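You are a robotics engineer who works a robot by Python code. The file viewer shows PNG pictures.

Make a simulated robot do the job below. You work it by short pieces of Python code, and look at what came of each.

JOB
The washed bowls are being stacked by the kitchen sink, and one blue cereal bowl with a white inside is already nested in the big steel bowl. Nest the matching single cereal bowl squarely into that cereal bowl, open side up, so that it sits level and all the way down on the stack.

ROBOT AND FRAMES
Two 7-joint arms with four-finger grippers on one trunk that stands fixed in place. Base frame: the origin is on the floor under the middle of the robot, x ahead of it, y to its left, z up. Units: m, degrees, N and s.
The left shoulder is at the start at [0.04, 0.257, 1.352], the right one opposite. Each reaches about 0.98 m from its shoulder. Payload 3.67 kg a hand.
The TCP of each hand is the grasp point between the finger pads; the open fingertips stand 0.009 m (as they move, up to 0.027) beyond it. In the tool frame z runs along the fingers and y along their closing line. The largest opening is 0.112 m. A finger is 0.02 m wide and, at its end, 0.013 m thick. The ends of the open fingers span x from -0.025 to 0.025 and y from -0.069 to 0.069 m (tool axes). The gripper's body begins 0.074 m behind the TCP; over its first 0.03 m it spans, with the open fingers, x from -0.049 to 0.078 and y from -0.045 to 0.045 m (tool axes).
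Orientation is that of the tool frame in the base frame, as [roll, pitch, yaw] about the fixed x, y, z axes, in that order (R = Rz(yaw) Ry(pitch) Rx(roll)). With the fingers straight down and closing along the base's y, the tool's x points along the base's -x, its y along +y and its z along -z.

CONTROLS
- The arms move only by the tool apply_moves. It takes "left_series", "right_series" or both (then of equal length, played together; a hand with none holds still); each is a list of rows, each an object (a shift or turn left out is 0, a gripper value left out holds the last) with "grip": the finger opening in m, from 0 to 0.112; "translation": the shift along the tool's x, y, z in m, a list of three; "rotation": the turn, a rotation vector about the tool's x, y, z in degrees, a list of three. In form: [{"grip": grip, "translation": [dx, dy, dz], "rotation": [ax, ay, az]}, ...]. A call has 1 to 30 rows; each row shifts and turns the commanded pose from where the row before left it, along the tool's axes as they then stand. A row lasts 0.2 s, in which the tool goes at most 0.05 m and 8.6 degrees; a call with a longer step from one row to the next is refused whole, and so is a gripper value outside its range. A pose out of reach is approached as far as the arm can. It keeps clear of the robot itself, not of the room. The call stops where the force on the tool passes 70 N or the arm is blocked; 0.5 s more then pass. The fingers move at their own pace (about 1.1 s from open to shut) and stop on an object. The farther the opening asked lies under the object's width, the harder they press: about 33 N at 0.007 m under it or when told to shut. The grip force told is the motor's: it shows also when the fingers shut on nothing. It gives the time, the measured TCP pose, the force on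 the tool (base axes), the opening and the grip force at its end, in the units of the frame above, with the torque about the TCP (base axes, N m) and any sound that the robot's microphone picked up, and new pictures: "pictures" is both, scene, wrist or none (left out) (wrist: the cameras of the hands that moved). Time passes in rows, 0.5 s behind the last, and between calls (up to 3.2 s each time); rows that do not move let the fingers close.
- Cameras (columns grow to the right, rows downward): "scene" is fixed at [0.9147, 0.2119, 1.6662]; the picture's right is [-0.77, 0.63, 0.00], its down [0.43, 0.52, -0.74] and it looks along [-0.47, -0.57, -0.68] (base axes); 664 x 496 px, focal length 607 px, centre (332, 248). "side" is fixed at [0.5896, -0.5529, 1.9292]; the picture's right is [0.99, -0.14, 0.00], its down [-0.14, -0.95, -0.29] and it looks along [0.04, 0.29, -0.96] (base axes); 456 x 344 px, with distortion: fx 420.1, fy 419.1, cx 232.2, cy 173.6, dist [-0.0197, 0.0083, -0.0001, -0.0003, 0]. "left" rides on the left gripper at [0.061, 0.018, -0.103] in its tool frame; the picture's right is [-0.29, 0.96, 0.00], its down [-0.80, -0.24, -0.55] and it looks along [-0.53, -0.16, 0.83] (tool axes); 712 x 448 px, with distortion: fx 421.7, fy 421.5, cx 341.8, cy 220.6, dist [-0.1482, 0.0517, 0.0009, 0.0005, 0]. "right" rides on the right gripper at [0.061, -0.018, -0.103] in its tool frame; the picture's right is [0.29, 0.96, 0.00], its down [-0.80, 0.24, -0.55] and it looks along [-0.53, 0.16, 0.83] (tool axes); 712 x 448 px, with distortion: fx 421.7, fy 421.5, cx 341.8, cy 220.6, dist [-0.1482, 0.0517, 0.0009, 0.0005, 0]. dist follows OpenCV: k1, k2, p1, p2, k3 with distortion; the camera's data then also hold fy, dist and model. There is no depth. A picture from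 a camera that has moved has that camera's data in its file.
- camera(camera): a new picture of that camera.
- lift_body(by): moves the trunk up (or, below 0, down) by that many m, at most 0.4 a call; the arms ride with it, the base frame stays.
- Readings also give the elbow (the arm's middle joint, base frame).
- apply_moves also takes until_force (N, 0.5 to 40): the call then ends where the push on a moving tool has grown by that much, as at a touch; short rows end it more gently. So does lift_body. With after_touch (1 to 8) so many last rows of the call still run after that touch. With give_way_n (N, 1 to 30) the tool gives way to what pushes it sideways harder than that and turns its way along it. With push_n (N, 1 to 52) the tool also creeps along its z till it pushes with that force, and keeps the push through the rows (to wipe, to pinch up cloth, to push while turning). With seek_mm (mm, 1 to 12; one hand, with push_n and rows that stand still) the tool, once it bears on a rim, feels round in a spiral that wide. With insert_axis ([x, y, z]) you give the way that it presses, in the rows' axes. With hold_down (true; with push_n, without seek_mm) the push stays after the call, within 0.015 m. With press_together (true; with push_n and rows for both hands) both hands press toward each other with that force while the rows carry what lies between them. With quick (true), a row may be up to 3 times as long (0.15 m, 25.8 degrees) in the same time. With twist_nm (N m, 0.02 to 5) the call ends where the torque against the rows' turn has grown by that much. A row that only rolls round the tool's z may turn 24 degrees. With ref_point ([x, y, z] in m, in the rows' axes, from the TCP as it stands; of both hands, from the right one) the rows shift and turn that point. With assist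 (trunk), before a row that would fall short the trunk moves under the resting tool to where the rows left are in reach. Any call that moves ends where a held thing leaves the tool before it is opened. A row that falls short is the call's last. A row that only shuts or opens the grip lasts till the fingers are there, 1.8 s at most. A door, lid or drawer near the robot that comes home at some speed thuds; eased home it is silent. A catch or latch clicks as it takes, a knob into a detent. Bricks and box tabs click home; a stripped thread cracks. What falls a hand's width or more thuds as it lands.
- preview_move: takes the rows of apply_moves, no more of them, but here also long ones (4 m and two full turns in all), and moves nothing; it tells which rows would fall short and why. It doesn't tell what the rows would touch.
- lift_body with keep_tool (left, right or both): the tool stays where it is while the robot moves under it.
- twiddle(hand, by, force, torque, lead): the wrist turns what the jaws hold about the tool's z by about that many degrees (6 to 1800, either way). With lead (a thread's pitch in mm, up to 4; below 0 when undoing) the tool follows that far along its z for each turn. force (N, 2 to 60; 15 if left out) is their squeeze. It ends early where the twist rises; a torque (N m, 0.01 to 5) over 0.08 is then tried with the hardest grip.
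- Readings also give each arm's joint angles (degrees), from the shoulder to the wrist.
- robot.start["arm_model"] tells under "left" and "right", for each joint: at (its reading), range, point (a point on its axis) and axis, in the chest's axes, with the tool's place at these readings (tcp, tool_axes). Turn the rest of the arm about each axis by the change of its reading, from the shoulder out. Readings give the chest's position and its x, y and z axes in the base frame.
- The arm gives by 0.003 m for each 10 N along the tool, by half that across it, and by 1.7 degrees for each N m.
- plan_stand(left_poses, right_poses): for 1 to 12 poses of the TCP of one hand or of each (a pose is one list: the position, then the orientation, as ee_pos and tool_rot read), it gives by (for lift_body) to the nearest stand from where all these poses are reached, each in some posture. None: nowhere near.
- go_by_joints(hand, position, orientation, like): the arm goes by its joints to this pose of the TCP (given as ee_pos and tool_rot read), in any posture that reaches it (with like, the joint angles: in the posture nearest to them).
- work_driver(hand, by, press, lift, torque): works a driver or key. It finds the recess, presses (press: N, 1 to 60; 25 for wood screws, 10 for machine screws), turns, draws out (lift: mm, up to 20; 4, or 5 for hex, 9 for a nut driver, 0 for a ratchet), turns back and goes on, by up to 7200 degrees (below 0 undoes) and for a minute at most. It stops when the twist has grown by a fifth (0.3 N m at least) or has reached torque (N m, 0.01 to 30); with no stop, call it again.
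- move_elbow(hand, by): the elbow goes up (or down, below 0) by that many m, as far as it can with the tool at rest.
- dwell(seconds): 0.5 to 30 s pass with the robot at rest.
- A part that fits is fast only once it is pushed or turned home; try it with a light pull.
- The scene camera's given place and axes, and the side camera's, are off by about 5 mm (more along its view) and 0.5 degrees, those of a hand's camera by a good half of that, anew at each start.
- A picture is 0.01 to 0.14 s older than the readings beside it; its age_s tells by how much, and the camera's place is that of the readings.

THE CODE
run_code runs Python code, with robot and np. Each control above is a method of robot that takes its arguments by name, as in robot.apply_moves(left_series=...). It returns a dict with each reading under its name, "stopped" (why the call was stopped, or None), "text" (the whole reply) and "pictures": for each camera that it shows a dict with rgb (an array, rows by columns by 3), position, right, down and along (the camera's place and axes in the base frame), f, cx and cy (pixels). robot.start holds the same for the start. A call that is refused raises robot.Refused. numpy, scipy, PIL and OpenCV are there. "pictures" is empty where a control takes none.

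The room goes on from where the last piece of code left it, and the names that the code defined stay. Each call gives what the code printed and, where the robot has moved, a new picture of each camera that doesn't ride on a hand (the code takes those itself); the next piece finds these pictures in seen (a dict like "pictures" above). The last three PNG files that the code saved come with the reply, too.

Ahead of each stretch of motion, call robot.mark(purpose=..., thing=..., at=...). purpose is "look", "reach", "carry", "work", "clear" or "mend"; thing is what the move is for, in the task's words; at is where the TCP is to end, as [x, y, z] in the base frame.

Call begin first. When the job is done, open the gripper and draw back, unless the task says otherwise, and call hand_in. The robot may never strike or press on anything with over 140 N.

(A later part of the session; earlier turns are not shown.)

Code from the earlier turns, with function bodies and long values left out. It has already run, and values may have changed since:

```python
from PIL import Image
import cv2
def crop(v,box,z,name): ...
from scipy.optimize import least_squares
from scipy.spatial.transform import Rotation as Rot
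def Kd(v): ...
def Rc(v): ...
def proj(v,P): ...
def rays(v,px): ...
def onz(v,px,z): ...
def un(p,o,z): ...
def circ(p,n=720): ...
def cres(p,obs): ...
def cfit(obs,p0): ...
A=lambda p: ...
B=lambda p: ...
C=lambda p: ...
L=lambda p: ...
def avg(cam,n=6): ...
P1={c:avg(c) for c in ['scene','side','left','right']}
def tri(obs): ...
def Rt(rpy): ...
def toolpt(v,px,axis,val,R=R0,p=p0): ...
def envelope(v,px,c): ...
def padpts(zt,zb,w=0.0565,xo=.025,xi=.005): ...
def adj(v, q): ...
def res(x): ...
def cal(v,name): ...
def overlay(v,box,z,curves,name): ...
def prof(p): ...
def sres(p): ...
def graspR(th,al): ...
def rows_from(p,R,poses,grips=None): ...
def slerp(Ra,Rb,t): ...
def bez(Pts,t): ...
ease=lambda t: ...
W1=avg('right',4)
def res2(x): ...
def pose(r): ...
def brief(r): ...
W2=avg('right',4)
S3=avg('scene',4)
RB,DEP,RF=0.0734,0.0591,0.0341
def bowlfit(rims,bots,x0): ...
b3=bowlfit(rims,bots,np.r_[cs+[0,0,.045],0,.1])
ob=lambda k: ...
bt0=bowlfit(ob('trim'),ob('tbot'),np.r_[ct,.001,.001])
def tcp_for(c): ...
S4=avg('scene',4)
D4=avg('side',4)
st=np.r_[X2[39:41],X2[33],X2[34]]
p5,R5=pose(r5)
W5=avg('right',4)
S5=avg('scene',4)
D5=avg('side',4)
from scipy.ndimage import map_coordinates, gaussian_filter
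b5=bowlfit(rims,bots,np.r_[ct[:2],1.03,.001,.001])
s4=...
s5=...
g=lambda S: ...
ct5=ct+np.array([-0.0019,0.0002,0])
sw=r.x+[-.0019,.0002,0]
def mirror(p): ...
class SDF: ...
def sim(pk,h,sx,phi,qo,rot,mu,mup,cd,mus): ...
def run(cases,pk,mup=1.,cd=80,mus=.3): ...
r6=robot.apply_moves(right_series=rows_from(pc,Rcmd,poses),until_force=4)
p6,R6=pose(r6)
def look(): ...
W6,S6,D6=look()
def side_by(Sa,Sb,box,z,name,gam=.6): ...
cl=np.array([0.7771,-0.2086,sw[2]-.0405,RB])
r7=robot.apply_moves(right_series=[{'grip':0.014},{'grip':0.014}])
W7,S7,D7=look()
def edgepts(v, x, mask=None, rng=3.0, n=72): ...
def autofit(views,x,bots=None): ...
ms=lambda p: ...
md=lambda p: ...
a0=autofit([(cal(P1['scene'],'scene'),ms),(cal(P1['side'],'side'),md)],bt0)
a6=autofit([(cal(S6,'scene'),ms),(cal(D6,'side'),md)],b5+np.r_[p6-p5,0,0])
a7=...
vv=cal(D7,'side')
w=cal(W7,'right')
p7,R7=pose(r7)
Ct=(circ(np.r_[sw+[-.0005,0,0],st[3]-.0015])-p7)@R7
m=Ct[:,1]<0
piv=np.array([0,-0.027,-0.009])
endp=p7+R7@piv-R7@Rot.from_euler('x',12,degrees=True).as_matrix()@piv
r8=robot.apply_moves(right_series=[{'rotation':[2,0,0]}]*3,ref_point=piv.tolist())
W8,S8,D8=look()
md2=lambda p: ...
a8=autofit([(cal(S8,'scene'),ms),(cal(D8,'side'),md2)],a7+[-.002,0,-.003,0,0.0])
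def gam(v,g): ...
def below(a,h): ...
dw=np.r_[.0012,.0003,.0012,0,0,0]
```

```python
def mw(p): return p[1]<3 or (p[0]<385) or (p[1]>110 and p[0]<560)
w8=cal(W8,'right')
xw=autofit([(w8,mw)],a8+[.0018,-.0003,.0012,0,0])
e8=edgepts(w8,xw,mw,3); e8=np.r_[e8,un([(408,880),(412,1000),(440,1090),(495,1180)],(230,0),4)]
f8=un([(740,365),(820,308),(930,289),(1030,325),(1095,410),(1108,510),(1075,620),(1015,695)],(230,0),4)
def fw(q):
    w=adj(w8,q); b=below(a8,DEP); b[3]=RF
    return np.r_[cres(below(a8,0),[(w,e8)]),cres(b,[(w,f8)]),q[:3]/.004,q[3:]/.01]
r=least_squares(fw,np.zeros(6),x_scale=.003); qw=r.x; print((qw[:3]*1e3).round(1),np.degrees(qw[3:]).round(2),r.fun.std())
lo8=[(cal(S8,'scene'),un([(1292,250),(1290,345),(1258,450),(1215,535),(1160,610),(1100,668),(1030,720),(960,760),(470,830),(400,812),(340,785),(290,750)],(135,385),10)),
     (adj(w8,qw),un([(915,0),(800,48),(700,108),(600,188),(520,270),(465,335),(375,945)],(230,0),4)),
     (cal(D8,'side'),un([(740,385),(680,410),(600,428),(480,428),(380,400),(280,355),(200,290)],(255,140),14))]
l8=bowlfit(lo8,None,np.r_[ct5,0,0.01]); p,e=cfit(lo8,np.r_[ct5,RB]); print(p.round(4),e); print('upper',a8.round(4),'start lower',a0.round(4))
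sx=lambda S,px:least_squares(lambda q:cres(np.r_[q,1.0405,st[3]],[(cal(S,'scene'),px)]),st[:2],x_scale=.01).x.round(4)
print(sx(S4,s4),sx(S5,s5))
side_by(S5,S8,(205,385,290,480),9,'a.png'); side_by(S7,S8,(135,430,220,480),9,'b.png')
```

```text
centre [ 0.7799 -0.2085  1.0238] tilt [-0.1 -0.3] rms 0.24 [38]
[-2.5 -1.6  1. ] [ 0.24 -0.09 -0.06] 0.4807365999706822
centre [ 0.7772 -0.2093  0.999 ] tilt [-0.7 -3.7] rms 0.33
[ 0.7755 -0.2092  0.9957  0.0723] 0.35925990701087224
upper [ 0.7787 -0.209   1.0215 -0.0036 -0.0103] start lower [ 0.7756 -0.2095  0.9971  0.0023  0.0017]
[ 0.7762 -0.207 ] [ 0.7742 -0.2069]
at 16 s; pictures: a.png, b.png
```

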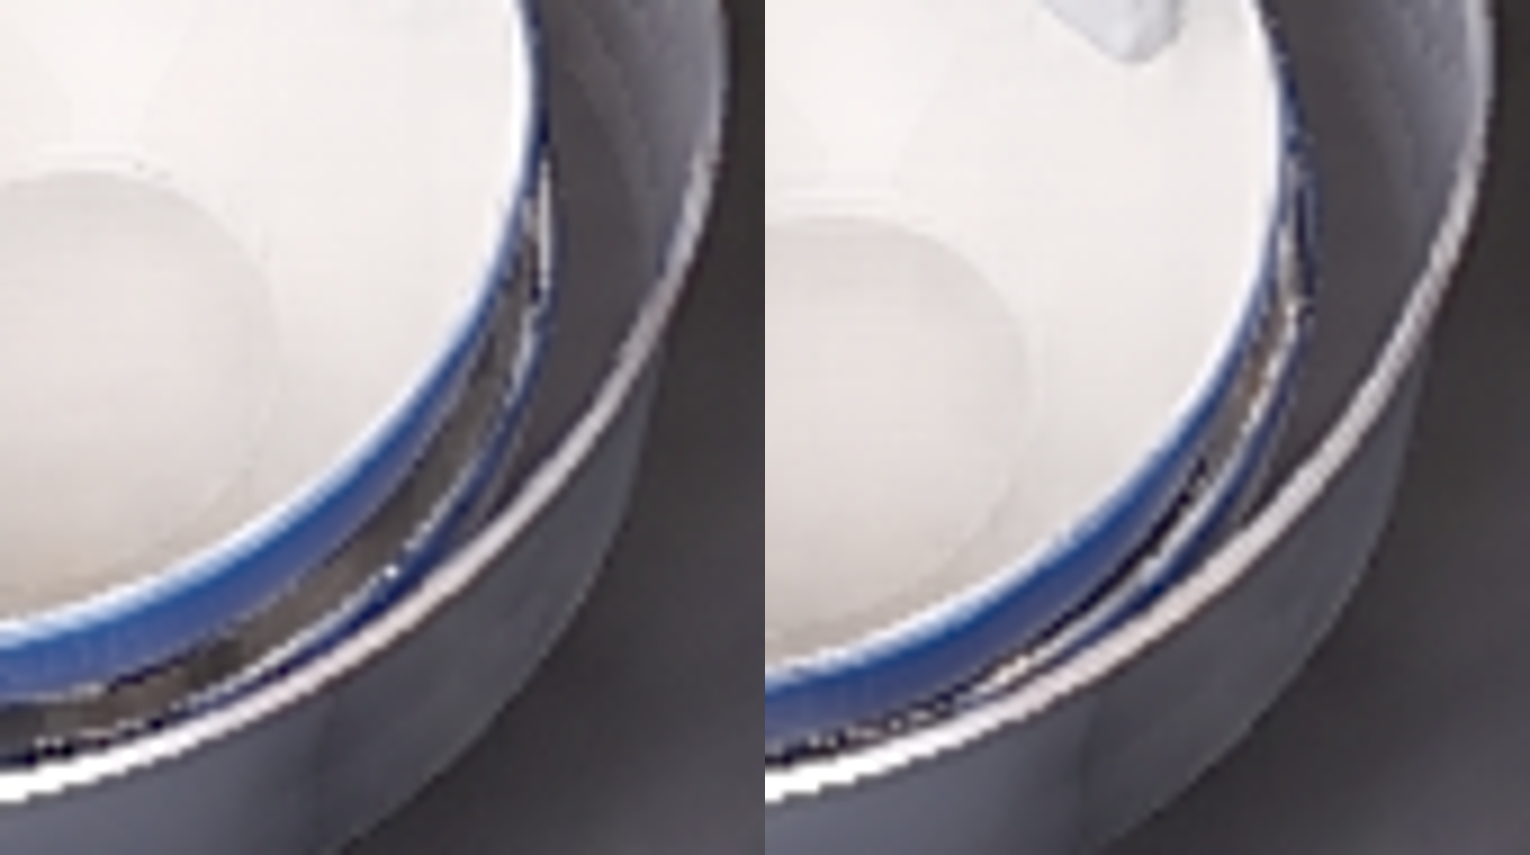

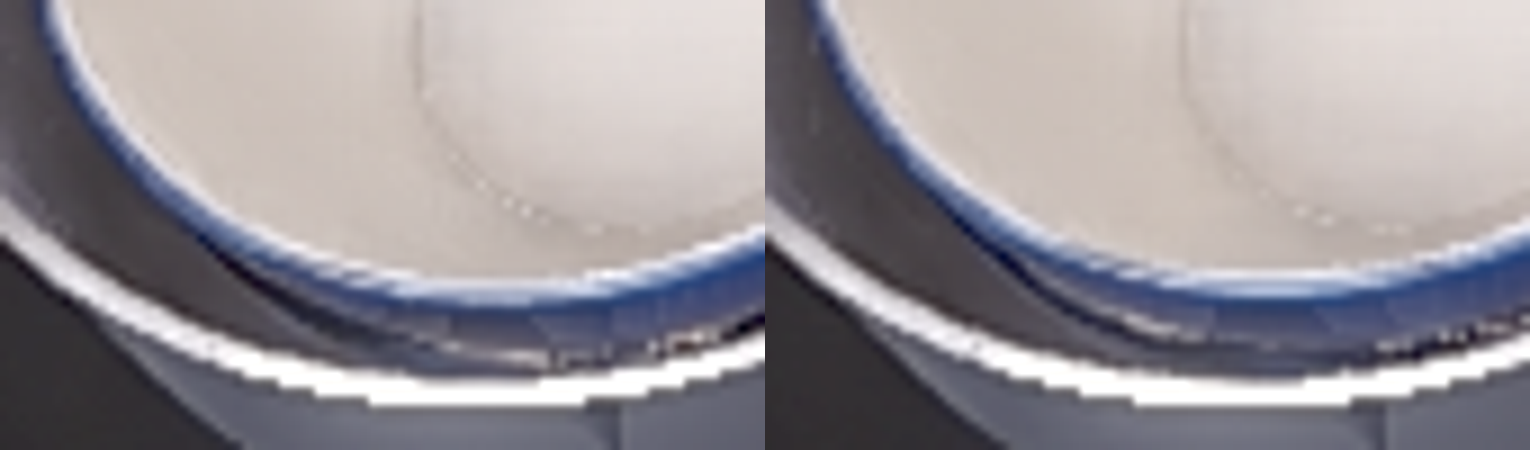

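```python
S8=avg('scene',16); D8=avg('side',16)
def multi(items,box,z,name,lo=0,hi=255,g=.7,cols=1):
    ims=[]
    for v,curves in items:
        w=dict(v); w['rgb']=(255*np.clip((v['rgb'].astype(float)-lo)/(hi-lo),0,1)**g).astype(np.uint8); overlay(w,box,z,curves,'/tmp/t.bmp'); ims.append(Image.open('/tmp/t.bmp').copy())
    w,h=ims[0].size; o=Image.new('RGB',(w*cols,h*((len(ims)+cols-1)//cols)))
    for i,im in enumerate(ims): o.paste(im,(i%cols*w,i//cols*h))
    o.save(name)
k4=circ(np.array([.7756,-.2095,.9971,RB]),72); k5=circ(np.array([.7736,-.2094,.9971,RB]),72)
multi([(cal(D,'side'),[(k,'yellow')]) for D,k in((D4,k4),(D5,k5),(D6,k5),(D8,k5))],(260,145,325,180),12,'a.png',5,130,.7,2)
multi([(cal(D,'scene'),[(k,'yellow')]) for D,k in((S4,k4),(S5,k5),(S6,k5),(S8,k5))],(145,440,255,476),11,'b.png',5,170,.7,1)
multi([(adj(cal(D,'right'),qw),[(k,'yellow')]) for D,k in((W5,k5),(W6,k5),(W7,k5),(W8,k5))],(300,0,500,110),4,'c.png',0,200,.7,2)
```

```text
at 16 s; pictures: a.png, b.png, c.png
```

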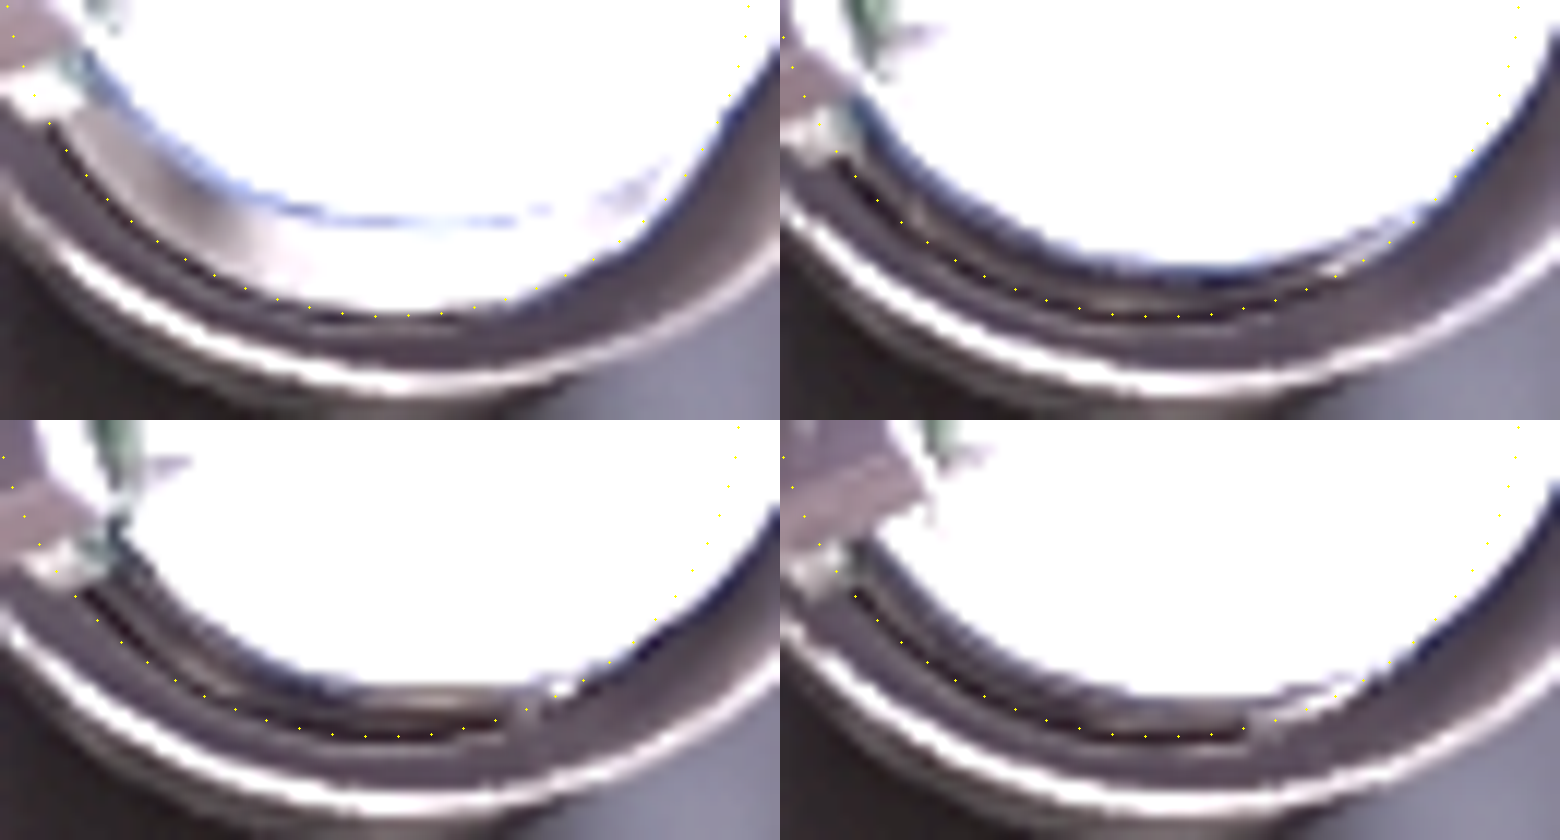

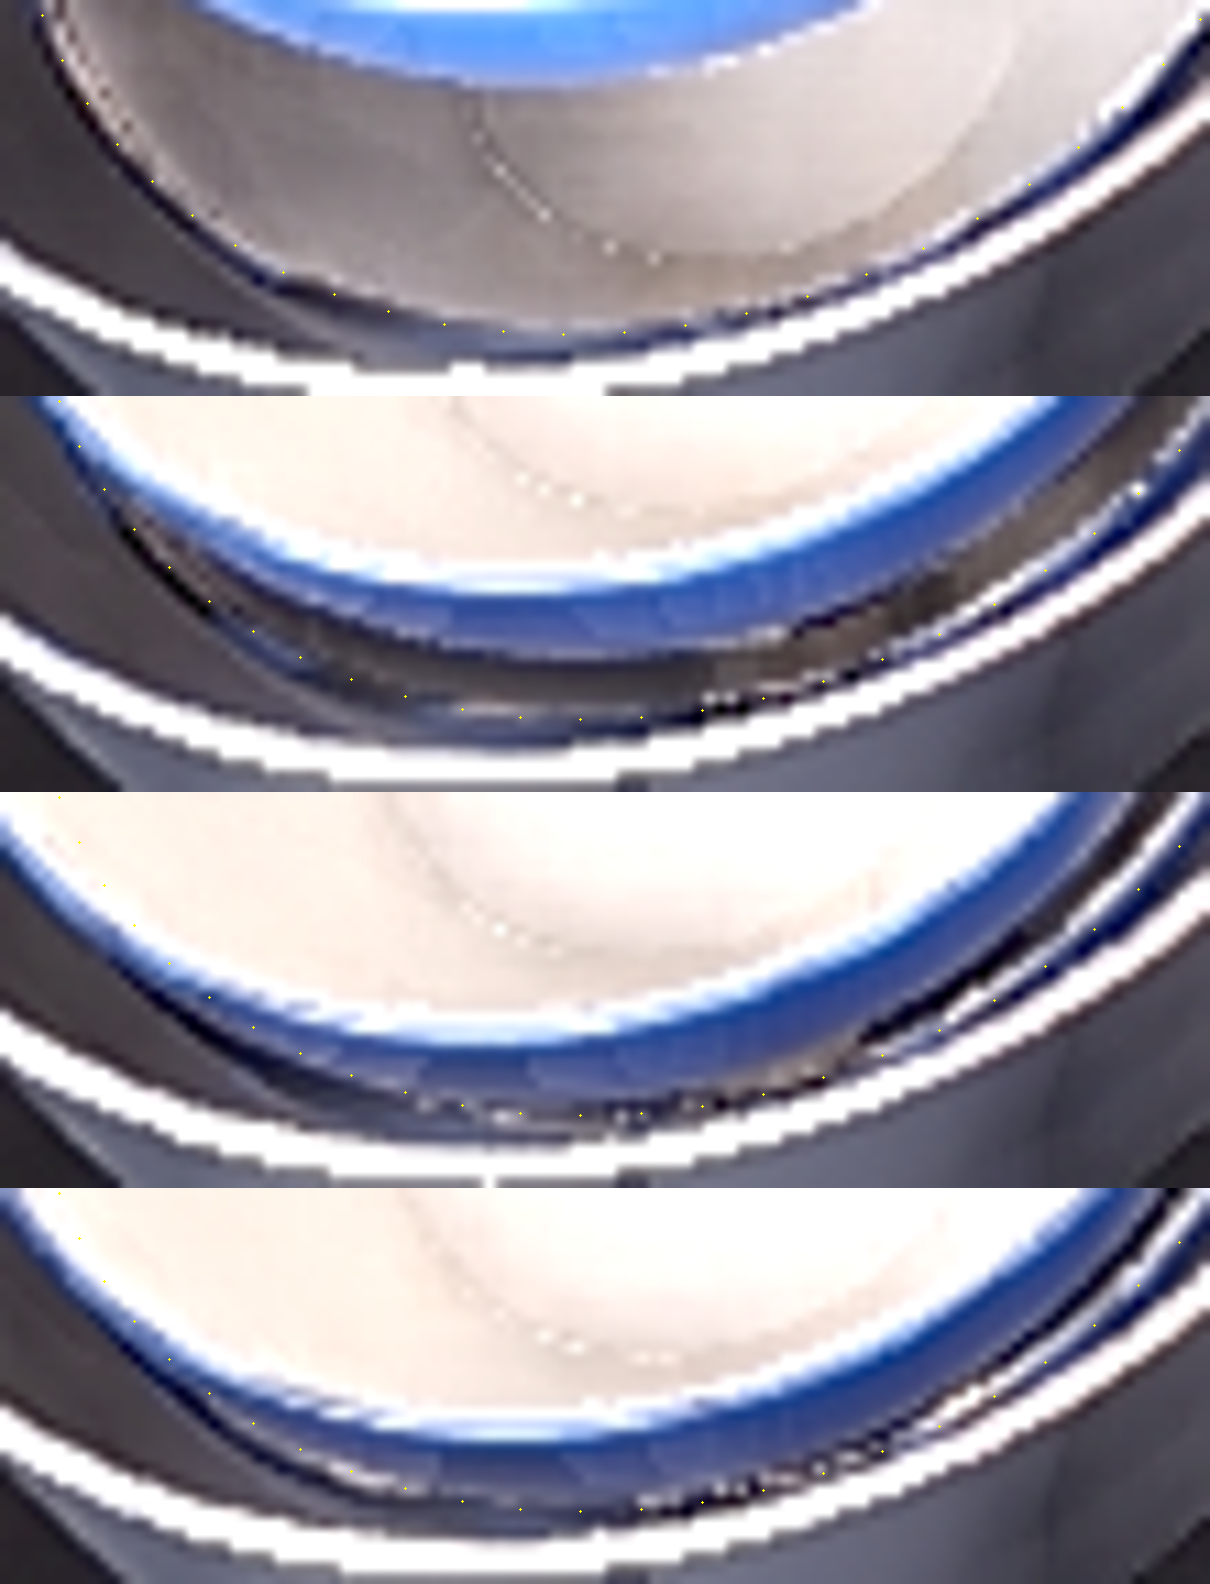

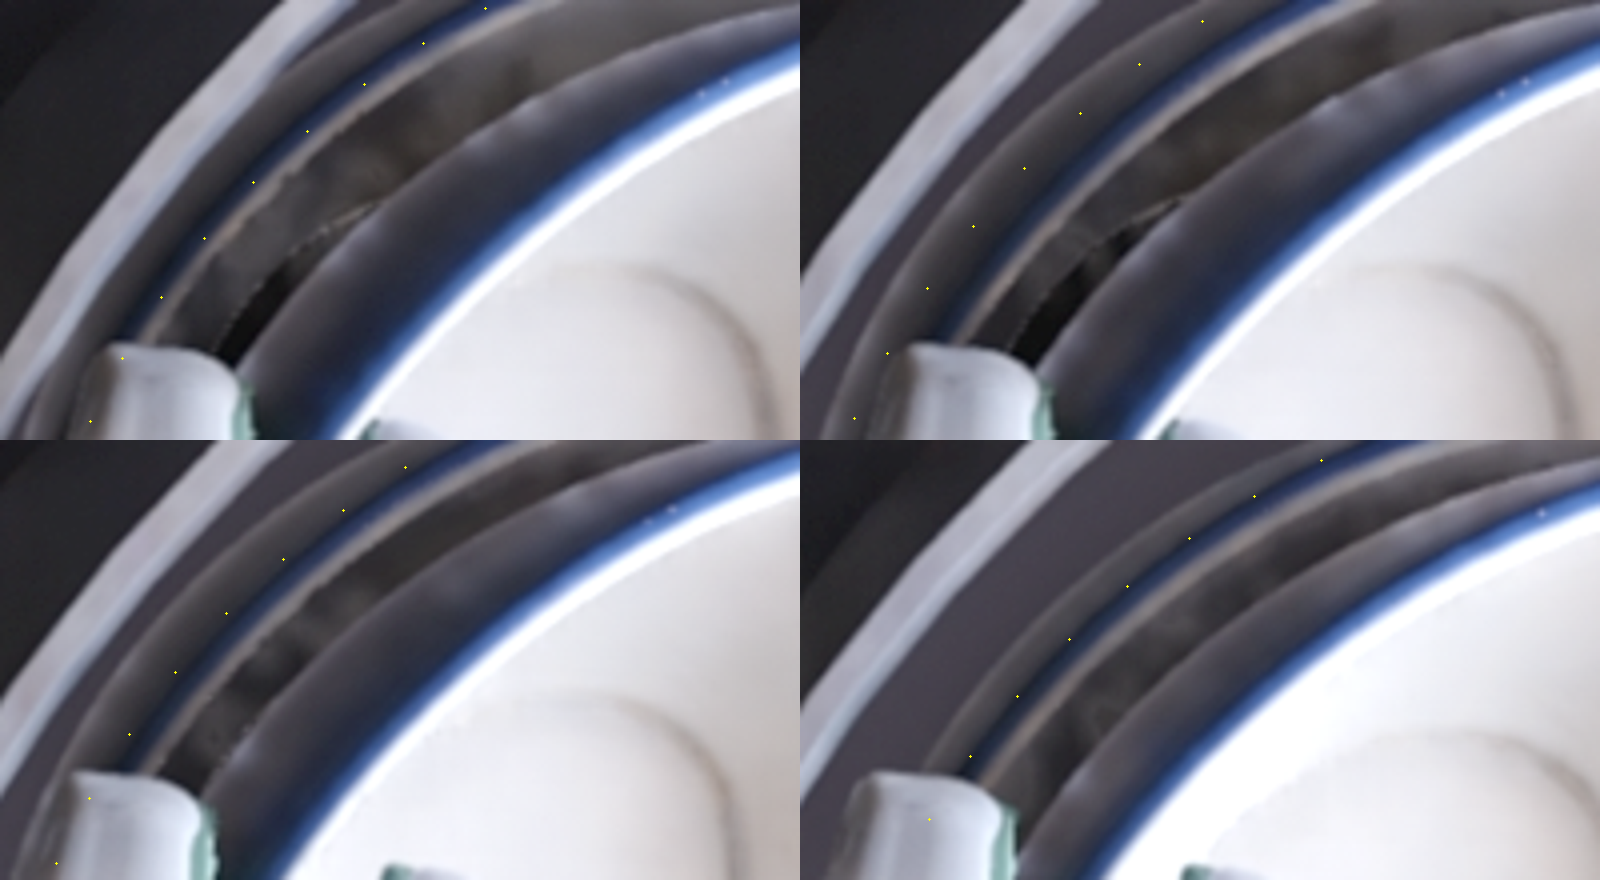

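```python
r9=robot.dwell(seconds=2); brief(r9); print({k:r9[k] for k in r9 if 'left' in k and ('force' in k or 'moment' in k)})
for W,rr in((W6,r6),(W7,r7),(W8,r8)):
    p,R=pose(rr); w=cal(W,'right'); x=np.r_[p+R@(R8:=pose(r8)[1]).T@(xw[:3]-pose(r8)[0]),0.001,0.001] if rr is r8 else (a6 if rr is r6 else a7)+[.0012,.0003,.0023,0,0]
    x=autofit([(w,mw)],x); x=autofit([(w,mw)],x); Ct=(circ(below(x,0))-p)@R; print('   rim at pad',Ct[np.argmin(Ct[:,1])].round(4))
```

```text
{'stopped': None, 't': 17.9, 'right_ee_pos': [0.7111, -0.2224, 1.0375], 'right_tool_rot': [166.0, -1.2, 100.1], 'right_ft_force': [1.0, 0.9, 0.0], 'right_mean force': [0.94, 0.34, 0.41], 'right_moment': [0.01, -0.02, -0.03], 'right_gripper_width': 0.0141, 'right_grip_force': 0.1, 'right_joint angles': [48.5, 26.8, -37.7, 79.1, 43.1, -93.0, 107.5], 'right_elbow': [0.2975, -0.3969, 1.1591]}
{'left_ft_force': [0.2, 0.3, -0.3], 'left_mean force': [-0.09, 0.18, 0.09], 'left_moment': [0.03, 0.01, -0.02], 'left_grip_force': 0.0}
centre [ 0.7822 -0.2089  1.0279] tilt [0.1 0.1] rms 0.24 [36]
centre [ 0.7823 -0.2088  1.0277] tilt [0.1 0.1] rms 0.23 [37]
   rim at pad [ 0.0026 -0.0043  0.0101]
centre [ 0.7811 -0.2087  1.0225] tilt [-0.1  0.3] rms 0.15 [32]
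centre [ 0.7812 -0.2087  1.0225] tilt [-0.2  0.3] rms 0.15 [32]
   rim at pad [ 0.0011 -0.0072  0.0142]
centre [ 0.7799 -0.2085  1.0238] tilt [-0.1 -0.3] rms 0.26 [38]
centre [ 0.7797 -0.2085  1.0239] tilt [-0.  -0.2] rms 0.25 [38]
   rim at pad [ 0.0014 -0.0069  0.0126]
at 18 s; pictures: scene, side
```

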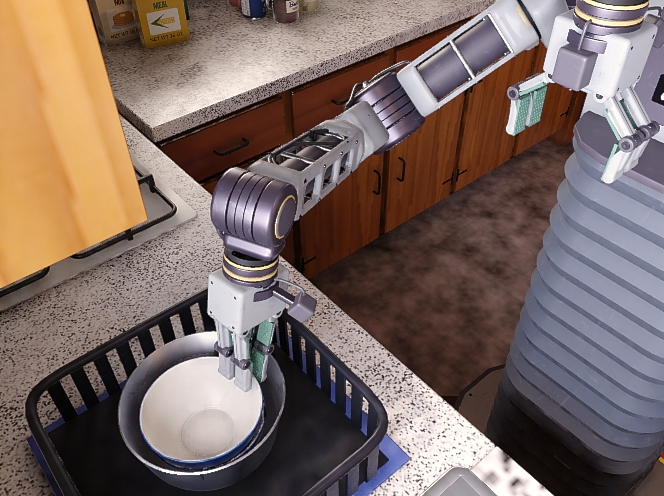

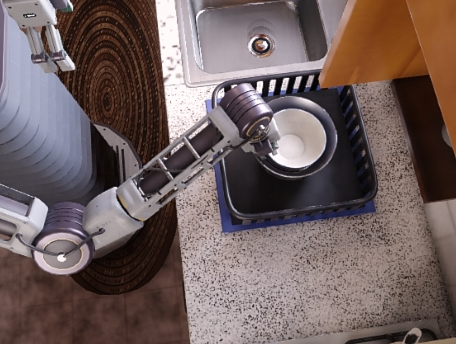

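```python
p8,R8=pose(r9)
robot.mark(purpose='clear',thing='single cereal bowl',at=(p8+[-.001,0,0]).round(4).tolist())
r10=robot.apply_moves(right_series=[{'rotation':[5/3,0,0],'translation':[0,-0.00012,-0.0008]}]*3,ref_point=piv.tolist()); brief(r10)
W10,S10,D10=look()
md3=lambda p:p[0]<290
a10=autofit([(cal(S10,'scene'),ms),(cal(D10,'side'),md3)],a8)
p,R=pose(r10); w=cal(W10,'right'); x=autofit([(w,mw)],a10+[.0012,.0003,.0023,0,0]); x=autofit([(w,mw)],x); Ct=(circ(below(x,0))-p)@R; print('   rim at pad',Ct[np.argmin(Ct[:,1])].round(4))
```

```text
{'stopped': None, 't': 18.8, 'right_ee_pos': [0.7099, -0.2232, 1.0357], 'right_tool_rot': [171.2, -1.2, 100.1], 'right_ft_force': [0.9, 0.2, 0.1], 'right_moment': [-0.03, 0.02, 0.01], 'right_gripper_width': 0.0137, 'right_grip_force': 0.1, 'right_joint angles': [51.3, 24.7, -38.3, 74.2, 44.3, -97.1, 106.3], 'right_elbow': [0.3111, -0.3862, 1.1653], "right joints allow a turn about the tool's z of": [100.0, -280.0]}
centre [ 0.7784 -0.2091  1.0213] tilt [-0.3 -0.6] rms 0.34 [58, 39]
centre [ 0.7806 -0.2093  1.0239] tilt [ 0.1 -0.4] rms 0.22 [40]
centre [ 0.7807 -0.2093  1.0238] tilt [ 0.  -0.4] rms 0.22 [40]
   rim at pad [ 0.0012 -0.0031  0.0121]
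at 19 s; pictures: scene, side, b.png, a.png, c.png
```

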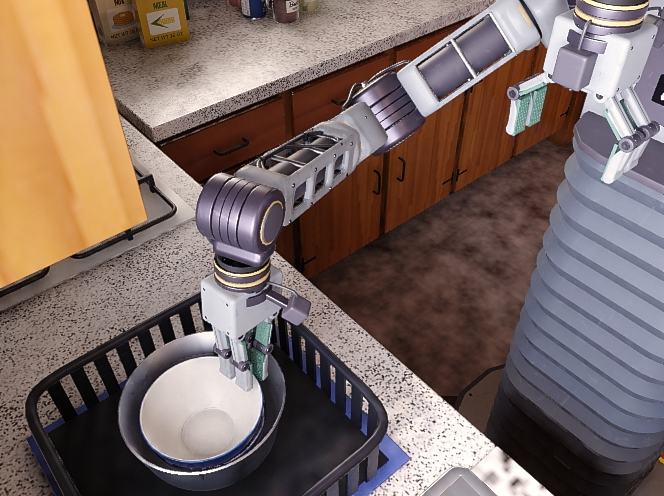

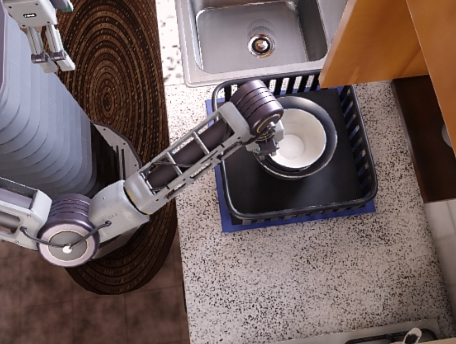

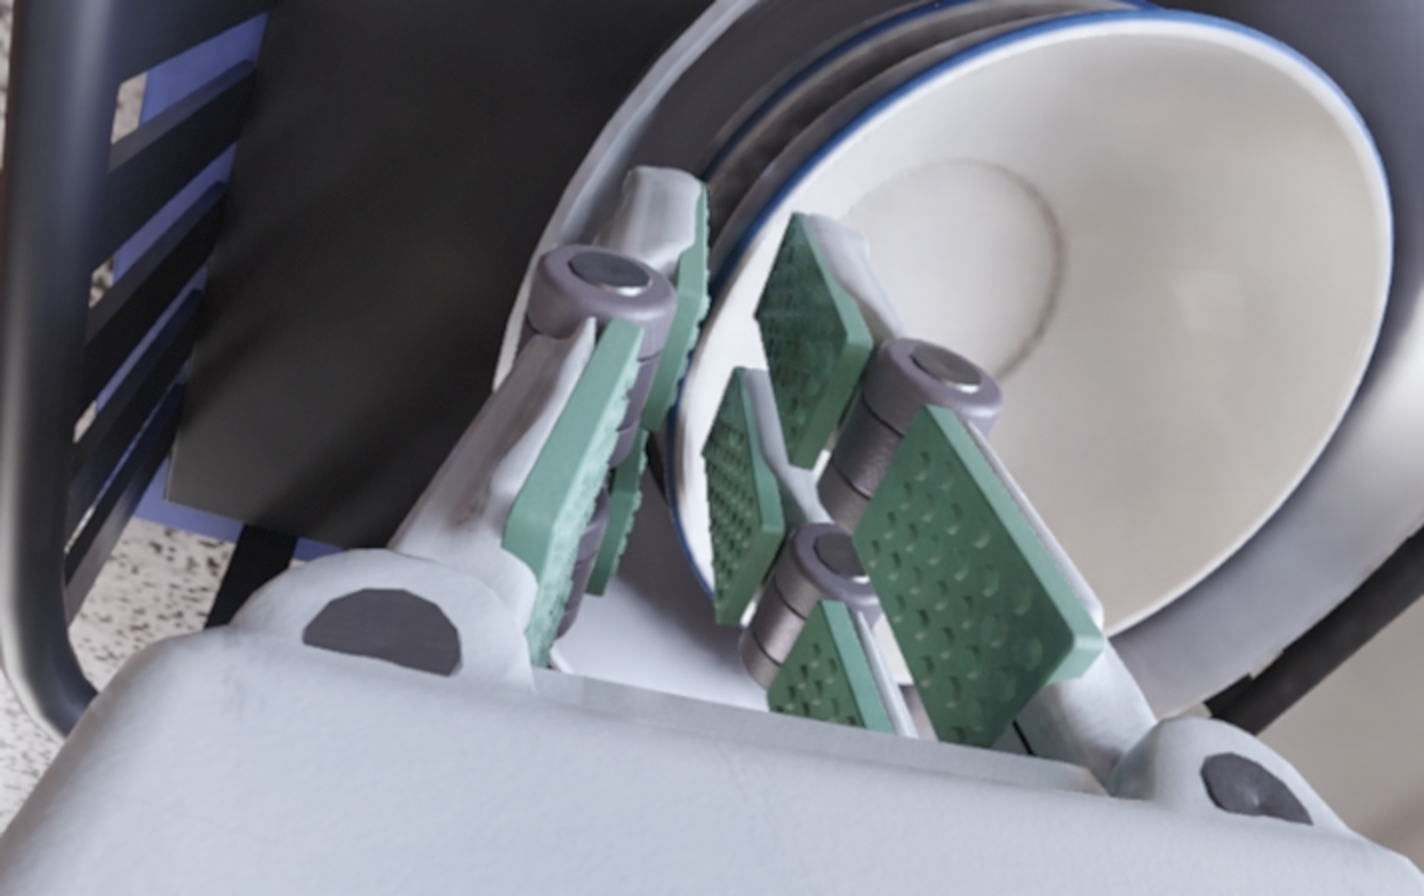

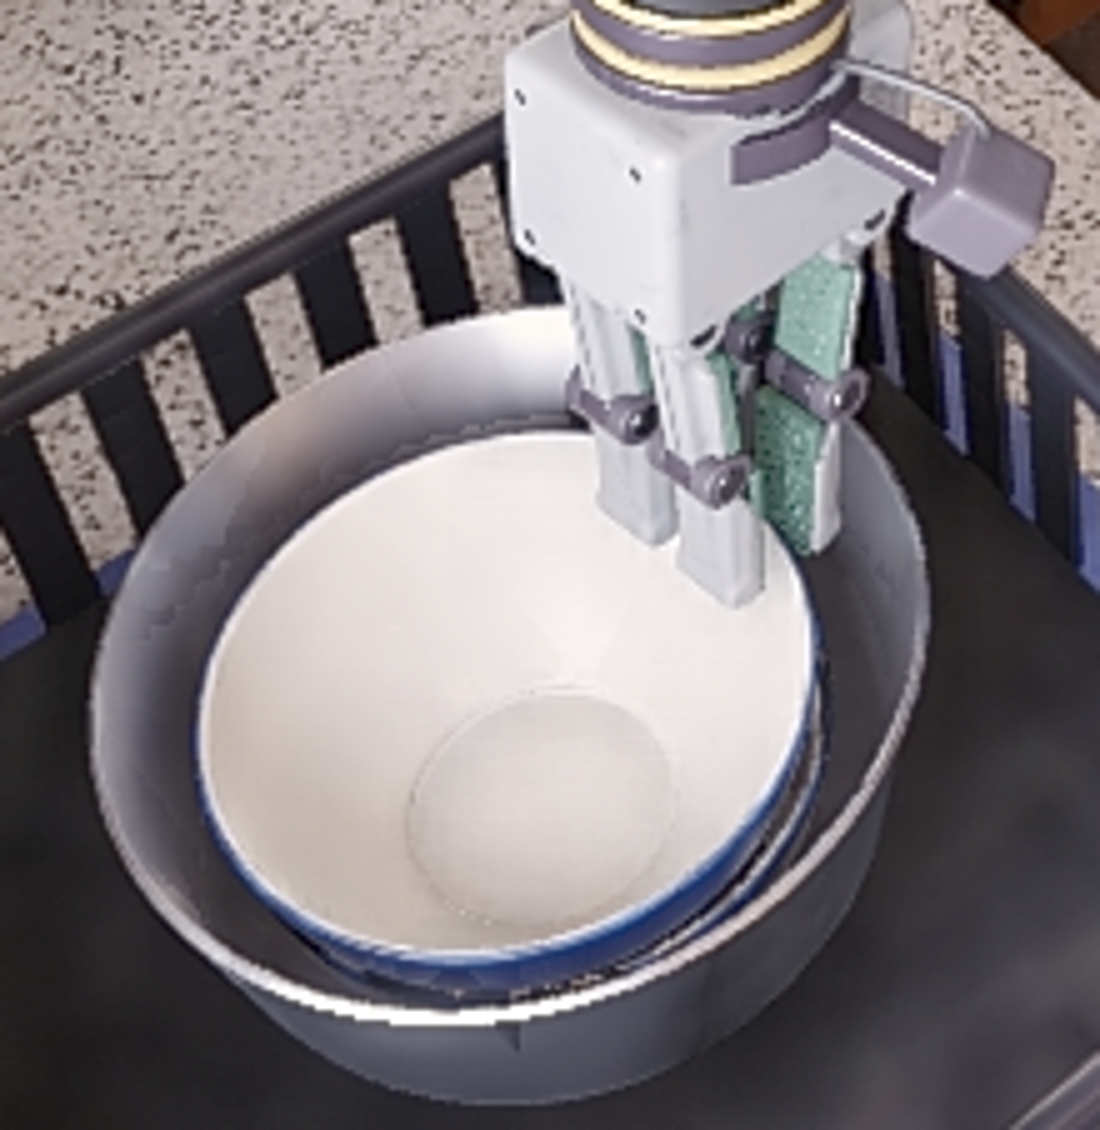

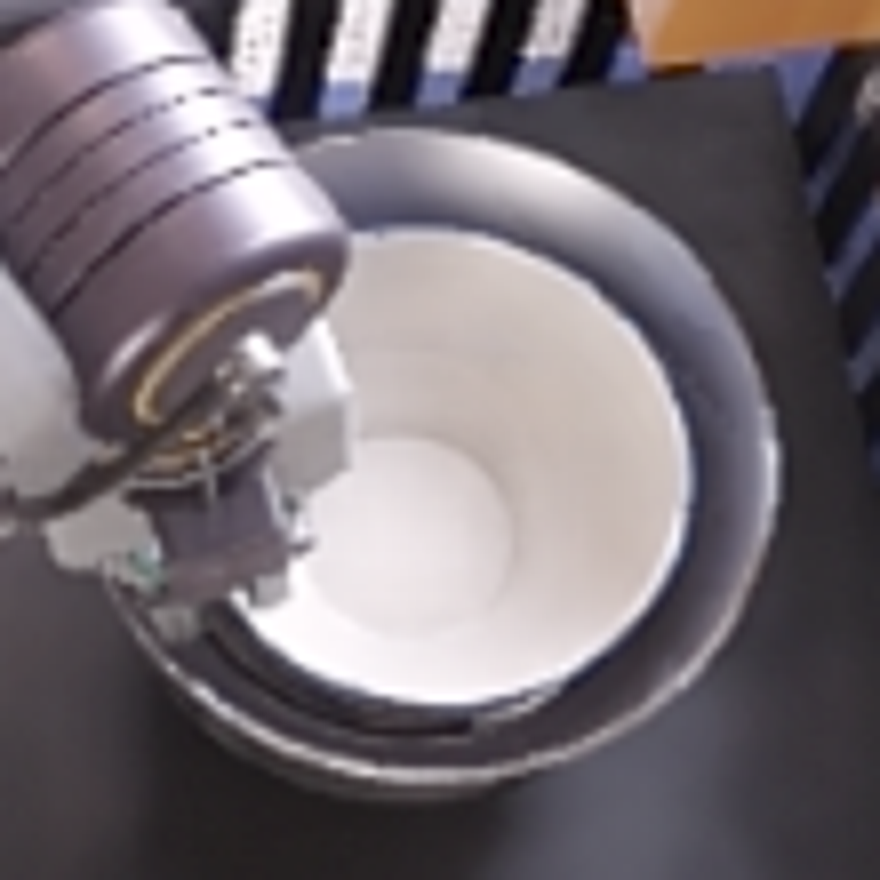

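```python
def ortho(v,z,xr,yr,st_=0.001):
    xs=np.arange(*xr,st_); ys=np.arange(*yr,st_); G=np.stack(np.meshgrid(xs,ys,indexing='ij'),-1); Pw=np.c_[G.reshape(-1,2),np.full(G.shape[0]*G.shape[1],z)]
    q=proj(v,Pw); im=map_coordinates(v['rgb'].astype(np.float32).mean(2),q.T[::-1],order=1).reshape(G.shape[:2]); return gaussian_filter(im,1.2)-gaussian_filter(im,6)
def sweep(va,vb,xr,yr):
    for z in np.arange(.895,.926,.005):
        a=ortho(va,z,xr,yr); b=ortho(vb,z,(xr[0]-.025,xr[1]+.025),(yr[0]-.025,yr[1]+.025)); c=cv2.matchTemplate(b,a,cv2.TM_CCOEFF_NORMED); i=np.unravel_index(c.argmax(),c.shape); print(round(z,3),round(float(c.max()),2),np.array(i)-25,end=' | ')
    print()
sweep(cal(W1,'right'),cal(P1['right'],'right'),(.535,.59),(-.56,-.50))
sweep(cal(W2,'right'),cal(P1['right'],'right'),(.545,.595),(-.56,-.50))
sweep(cal(P1['side'],'side'),cal(P1['right'],'right'),(.53,.59),(-.56,-.42))
sweep(cal(P1['scene'],'scene'),cal(P1['right'],'right'),(.53,.58),(-.56,-.42))
# outline of the held bowl's underside, seen in the air
multi([(cal(S3,'scene'),[(circ(np.r_[below(b3,d)[:3],.034,b3[3:]],60),c) for d,c in((.065,'yellow'),(.083,'red'))])],(105,235,215,305),10,'a.png',0,255,1)
multi([(cal(S10,'scene'),[(circ(np.array([.7730,-.2096,.9971,RB]),72),'yellow')])],(135,385,280,480),10,'b.png',5,200,.7)
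w10=cal(W10,'right'); x10=x
multi([(w10,[(circ(below(x10,0),120),'red'),(circ(below(x10,.0242),120),'cyan'),(circ(np.r_[x10[:3]+[-.0052,-.0005,-.0242],RB],120),'yellow')])],(290,0,620,320),4,'c.png',0,220,.7)
```

```text
0.895 0.76 [4 5] | 0.9 0.8 [3 3] | 0.905 0.79 [1 1] | 0.91 0.76 [0 0] | 0.915 0.75 [-2 -2] | 0.92 0.69 [-4 -4] | 0.925 0.6 [-5 -6] | 
0.895 0.84 [5 6] | 0.9 0.9 [3 4] | 0.905 0.93 [1 2] | 0.91 0.97 [0 0] | 0.915 0.96 [-2 -2] | 0.92 0.9 [-4 -4] | 0.925 0.8 [-5 -6] | 
0.895 0.88 [7 3] | 0.9 0.92 [5 3] | 0.905 0.91 [2 2] | 0.91 0.95 [0 2] | 0.915 0.94 [-2  1] | 0.92 0.9 [-4  1] | 0.925 0.89 [-7  0] | 
0.895 0.51 [14 18] | 0.9 0.56 [ 9 13] | 0.905 0.6 [5 7] | 0.91 0.63 [0 1] | 0.915 0.71 [-4 -4] | 0.92 0.76 [ -9 -10] | 0.925 0.8 [-13 -15] |
at 19 s; pictures: a.png, b.png, c.png
```

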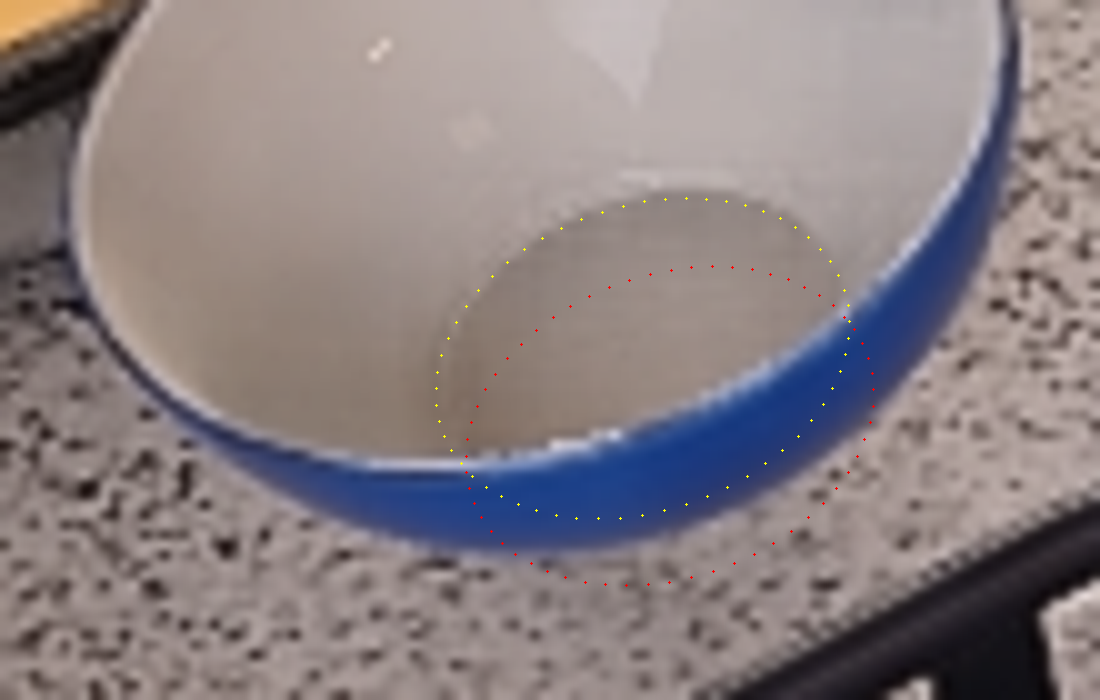

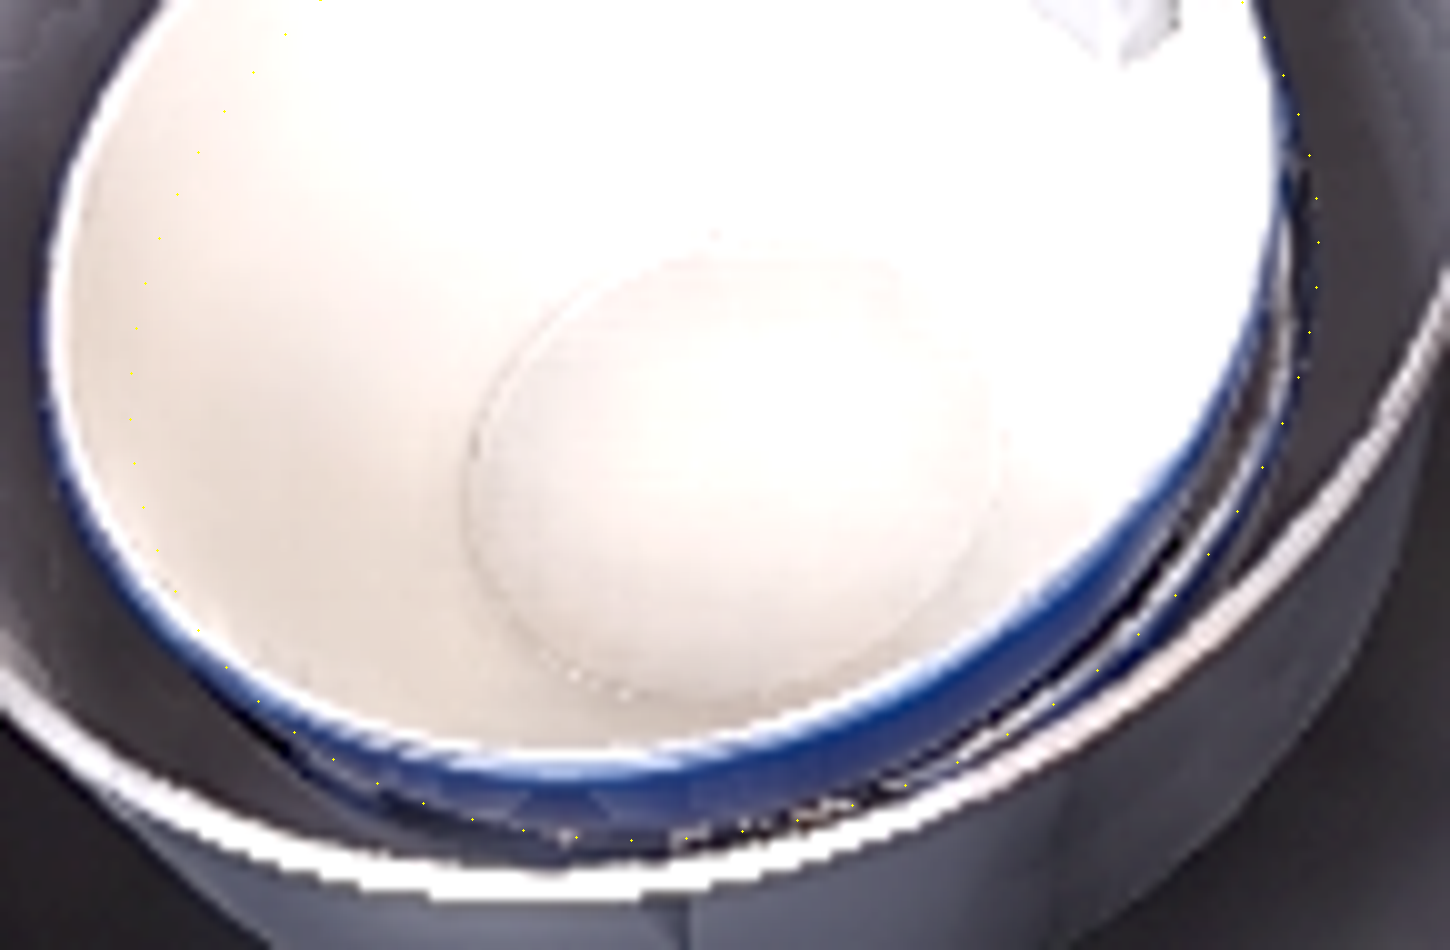

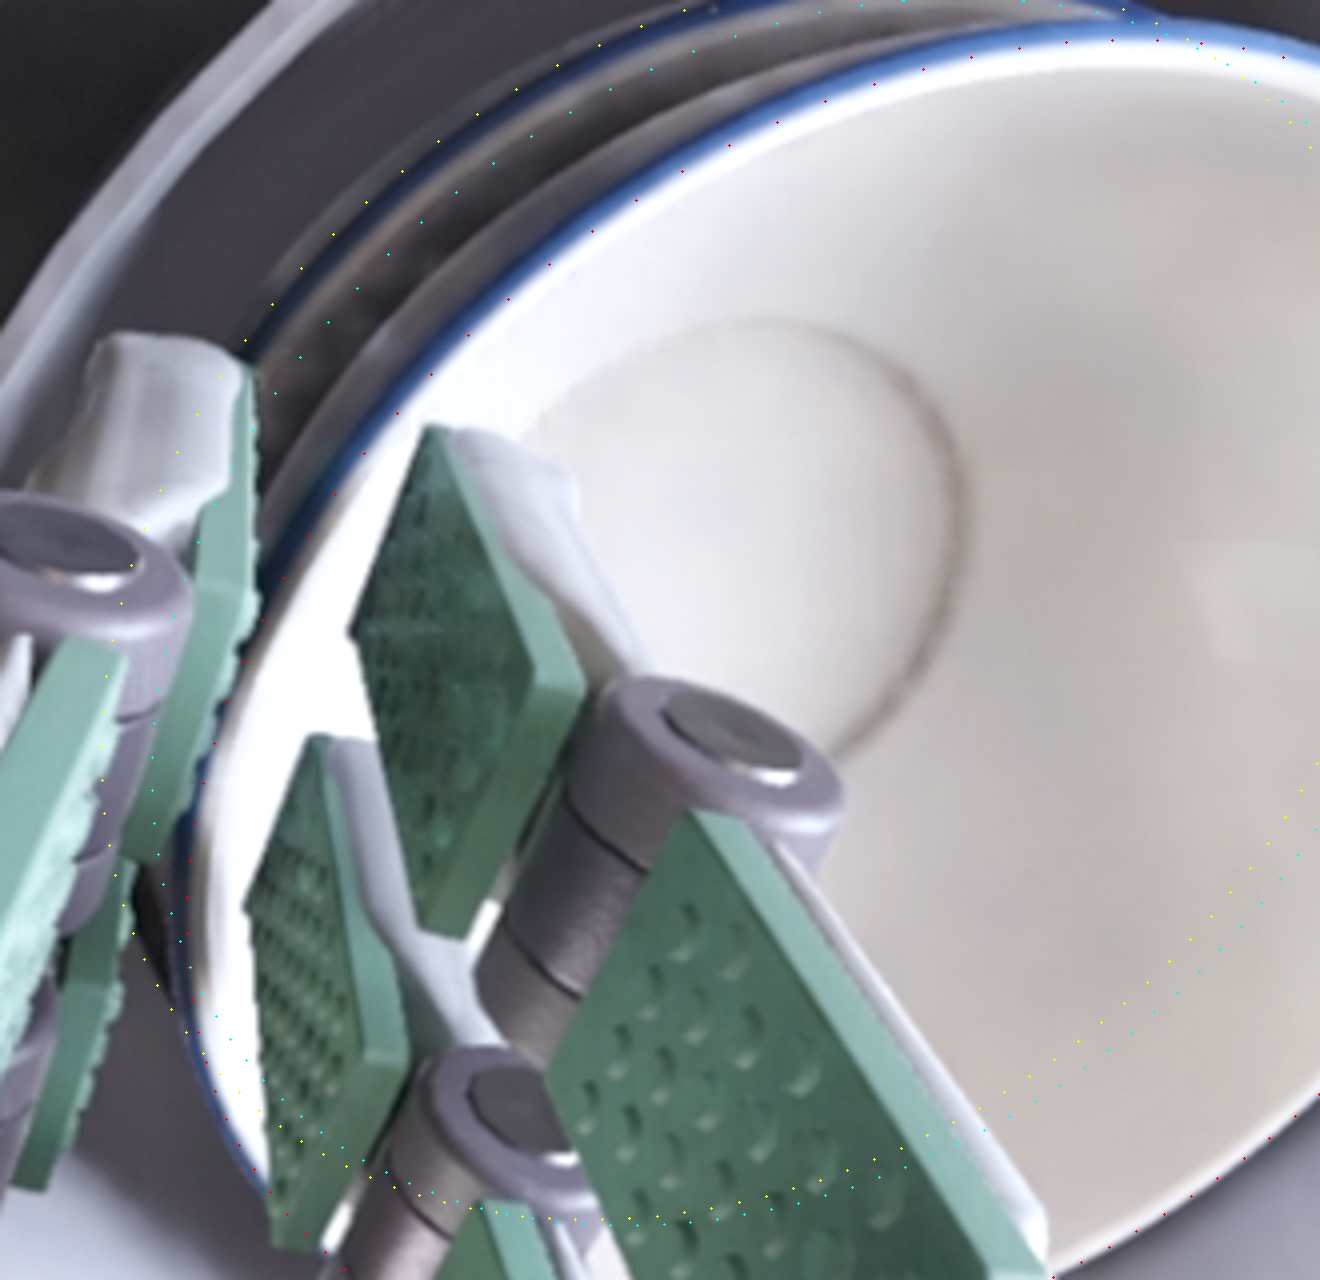

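```python
S10=avg('scene',16); D10=avg('side',16)
def unroll(v,c,a0_,a1_,z=6,hi=160):
    an=np.radians(np.arange(a0_,a1_,1/z)); rr=RB+np.arange(-.010,.010,.0001)
    Pw=np.stack([c[0]+rr[:,None]*np.cos(an),c[1]+rr[:,None]*np.sin(an),np.full((len(rr),len(an)),c[2])],-1); q=proj(v,Pw.reshape(-1,3)).reshape(len(rr),len(an),2).astype(np.float32)
    im=cv2.remap(v['rgb'],q[...,0],q[...,1],cv2.INTER_CUBIC); im=(255*np.clip(im/hi,0,1)**.7).astype(np.uint8); im[100,::6]=(255,255,0); im[95:105,::10*z]=(255,0,0); im[-2:]=0; return im
c4=[.7756,-.2095,.9971]; c5=[.7736,-.2094,.9971]
Image.fromarray(np.vstack([unroll(cal(S,'scene'),c,-10,170) for S,c in((S4,c4),(S5,c5),(S6,c5),(S7,c5),(S8,c5),(S10,c5))])).save('a.png')
Image.fromarray(np.vstack([unroll(cal(S,'side'),c,190,330,hi=130) for S,c in((D4,c4),(D5,c5),(D6,c5),(D7,c5),(D8,c5),(D10,c5))])).save('b.png')
a5=autofit([(cal(S5,'scene'),ms),(cal(D5,'side'),md)],b5)
ims=[]
for W,a in((W5,a5),(W6,a6),(W7,a7),(W8,a8),(W10,a10)):
    w=cal(W,'right'); x=autofit([(w,mw)],a+[.0012,.0003,.0023,0,0]); x=autofit([(w,mw)],x); w['position']=w['position']+a[:3]-x[:3]; ims.append(unroll(w,c5,60,240))
Image.fromarray(np.vstack(ims)).save('c.png')
```

```text
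centre [ 0.7763 -0.2082  1.0309] tilt [-0.3 -0.1] rms 0.34 [57, 51]
centre [ 0.7768 -0.2084  1.0326] tilt [0.2 0.2] rms 0.22 [35]
centre [ 0.7769 -0.2084  1.0325] tilt [0.2 0.1] rms 0.21 [36]
centre [ 0.7822 -0.2089  1.0279] tilt [0.1 0.1] rms 0.24 [36]
centre [ 0.7823 -0.2088  1.0277] tilt [0.1 0.1] rms 0.23 [37]
centre [ 0.7811 -0.2087  1.0225] tilt [-0.1  0.3] rms 0.15 [32]
centre [ 0.7812 -0.2087  1.0225] tilt [-0.2  0.3] rms 0.15 [32]
centre [ 0.7798 -0.2085  1.0239] tilt [-0.1 -0.2] rms 0.24 [38]
centre [ 0.7799 -0.2085  1.0238] tilt [-0.1 -0.3] rms 0.27 [38]
centre [ 0.7806 -0.2093  1.0239] tilt [ 0.1 -0.4] rms 0.22 [40]
centre [ 0.7807 -0.2093  1.0238] tilt [ 0.  -0.4] rms 0.22 [40]
at 19 s; pictures: a.png, b.png, c.png
```

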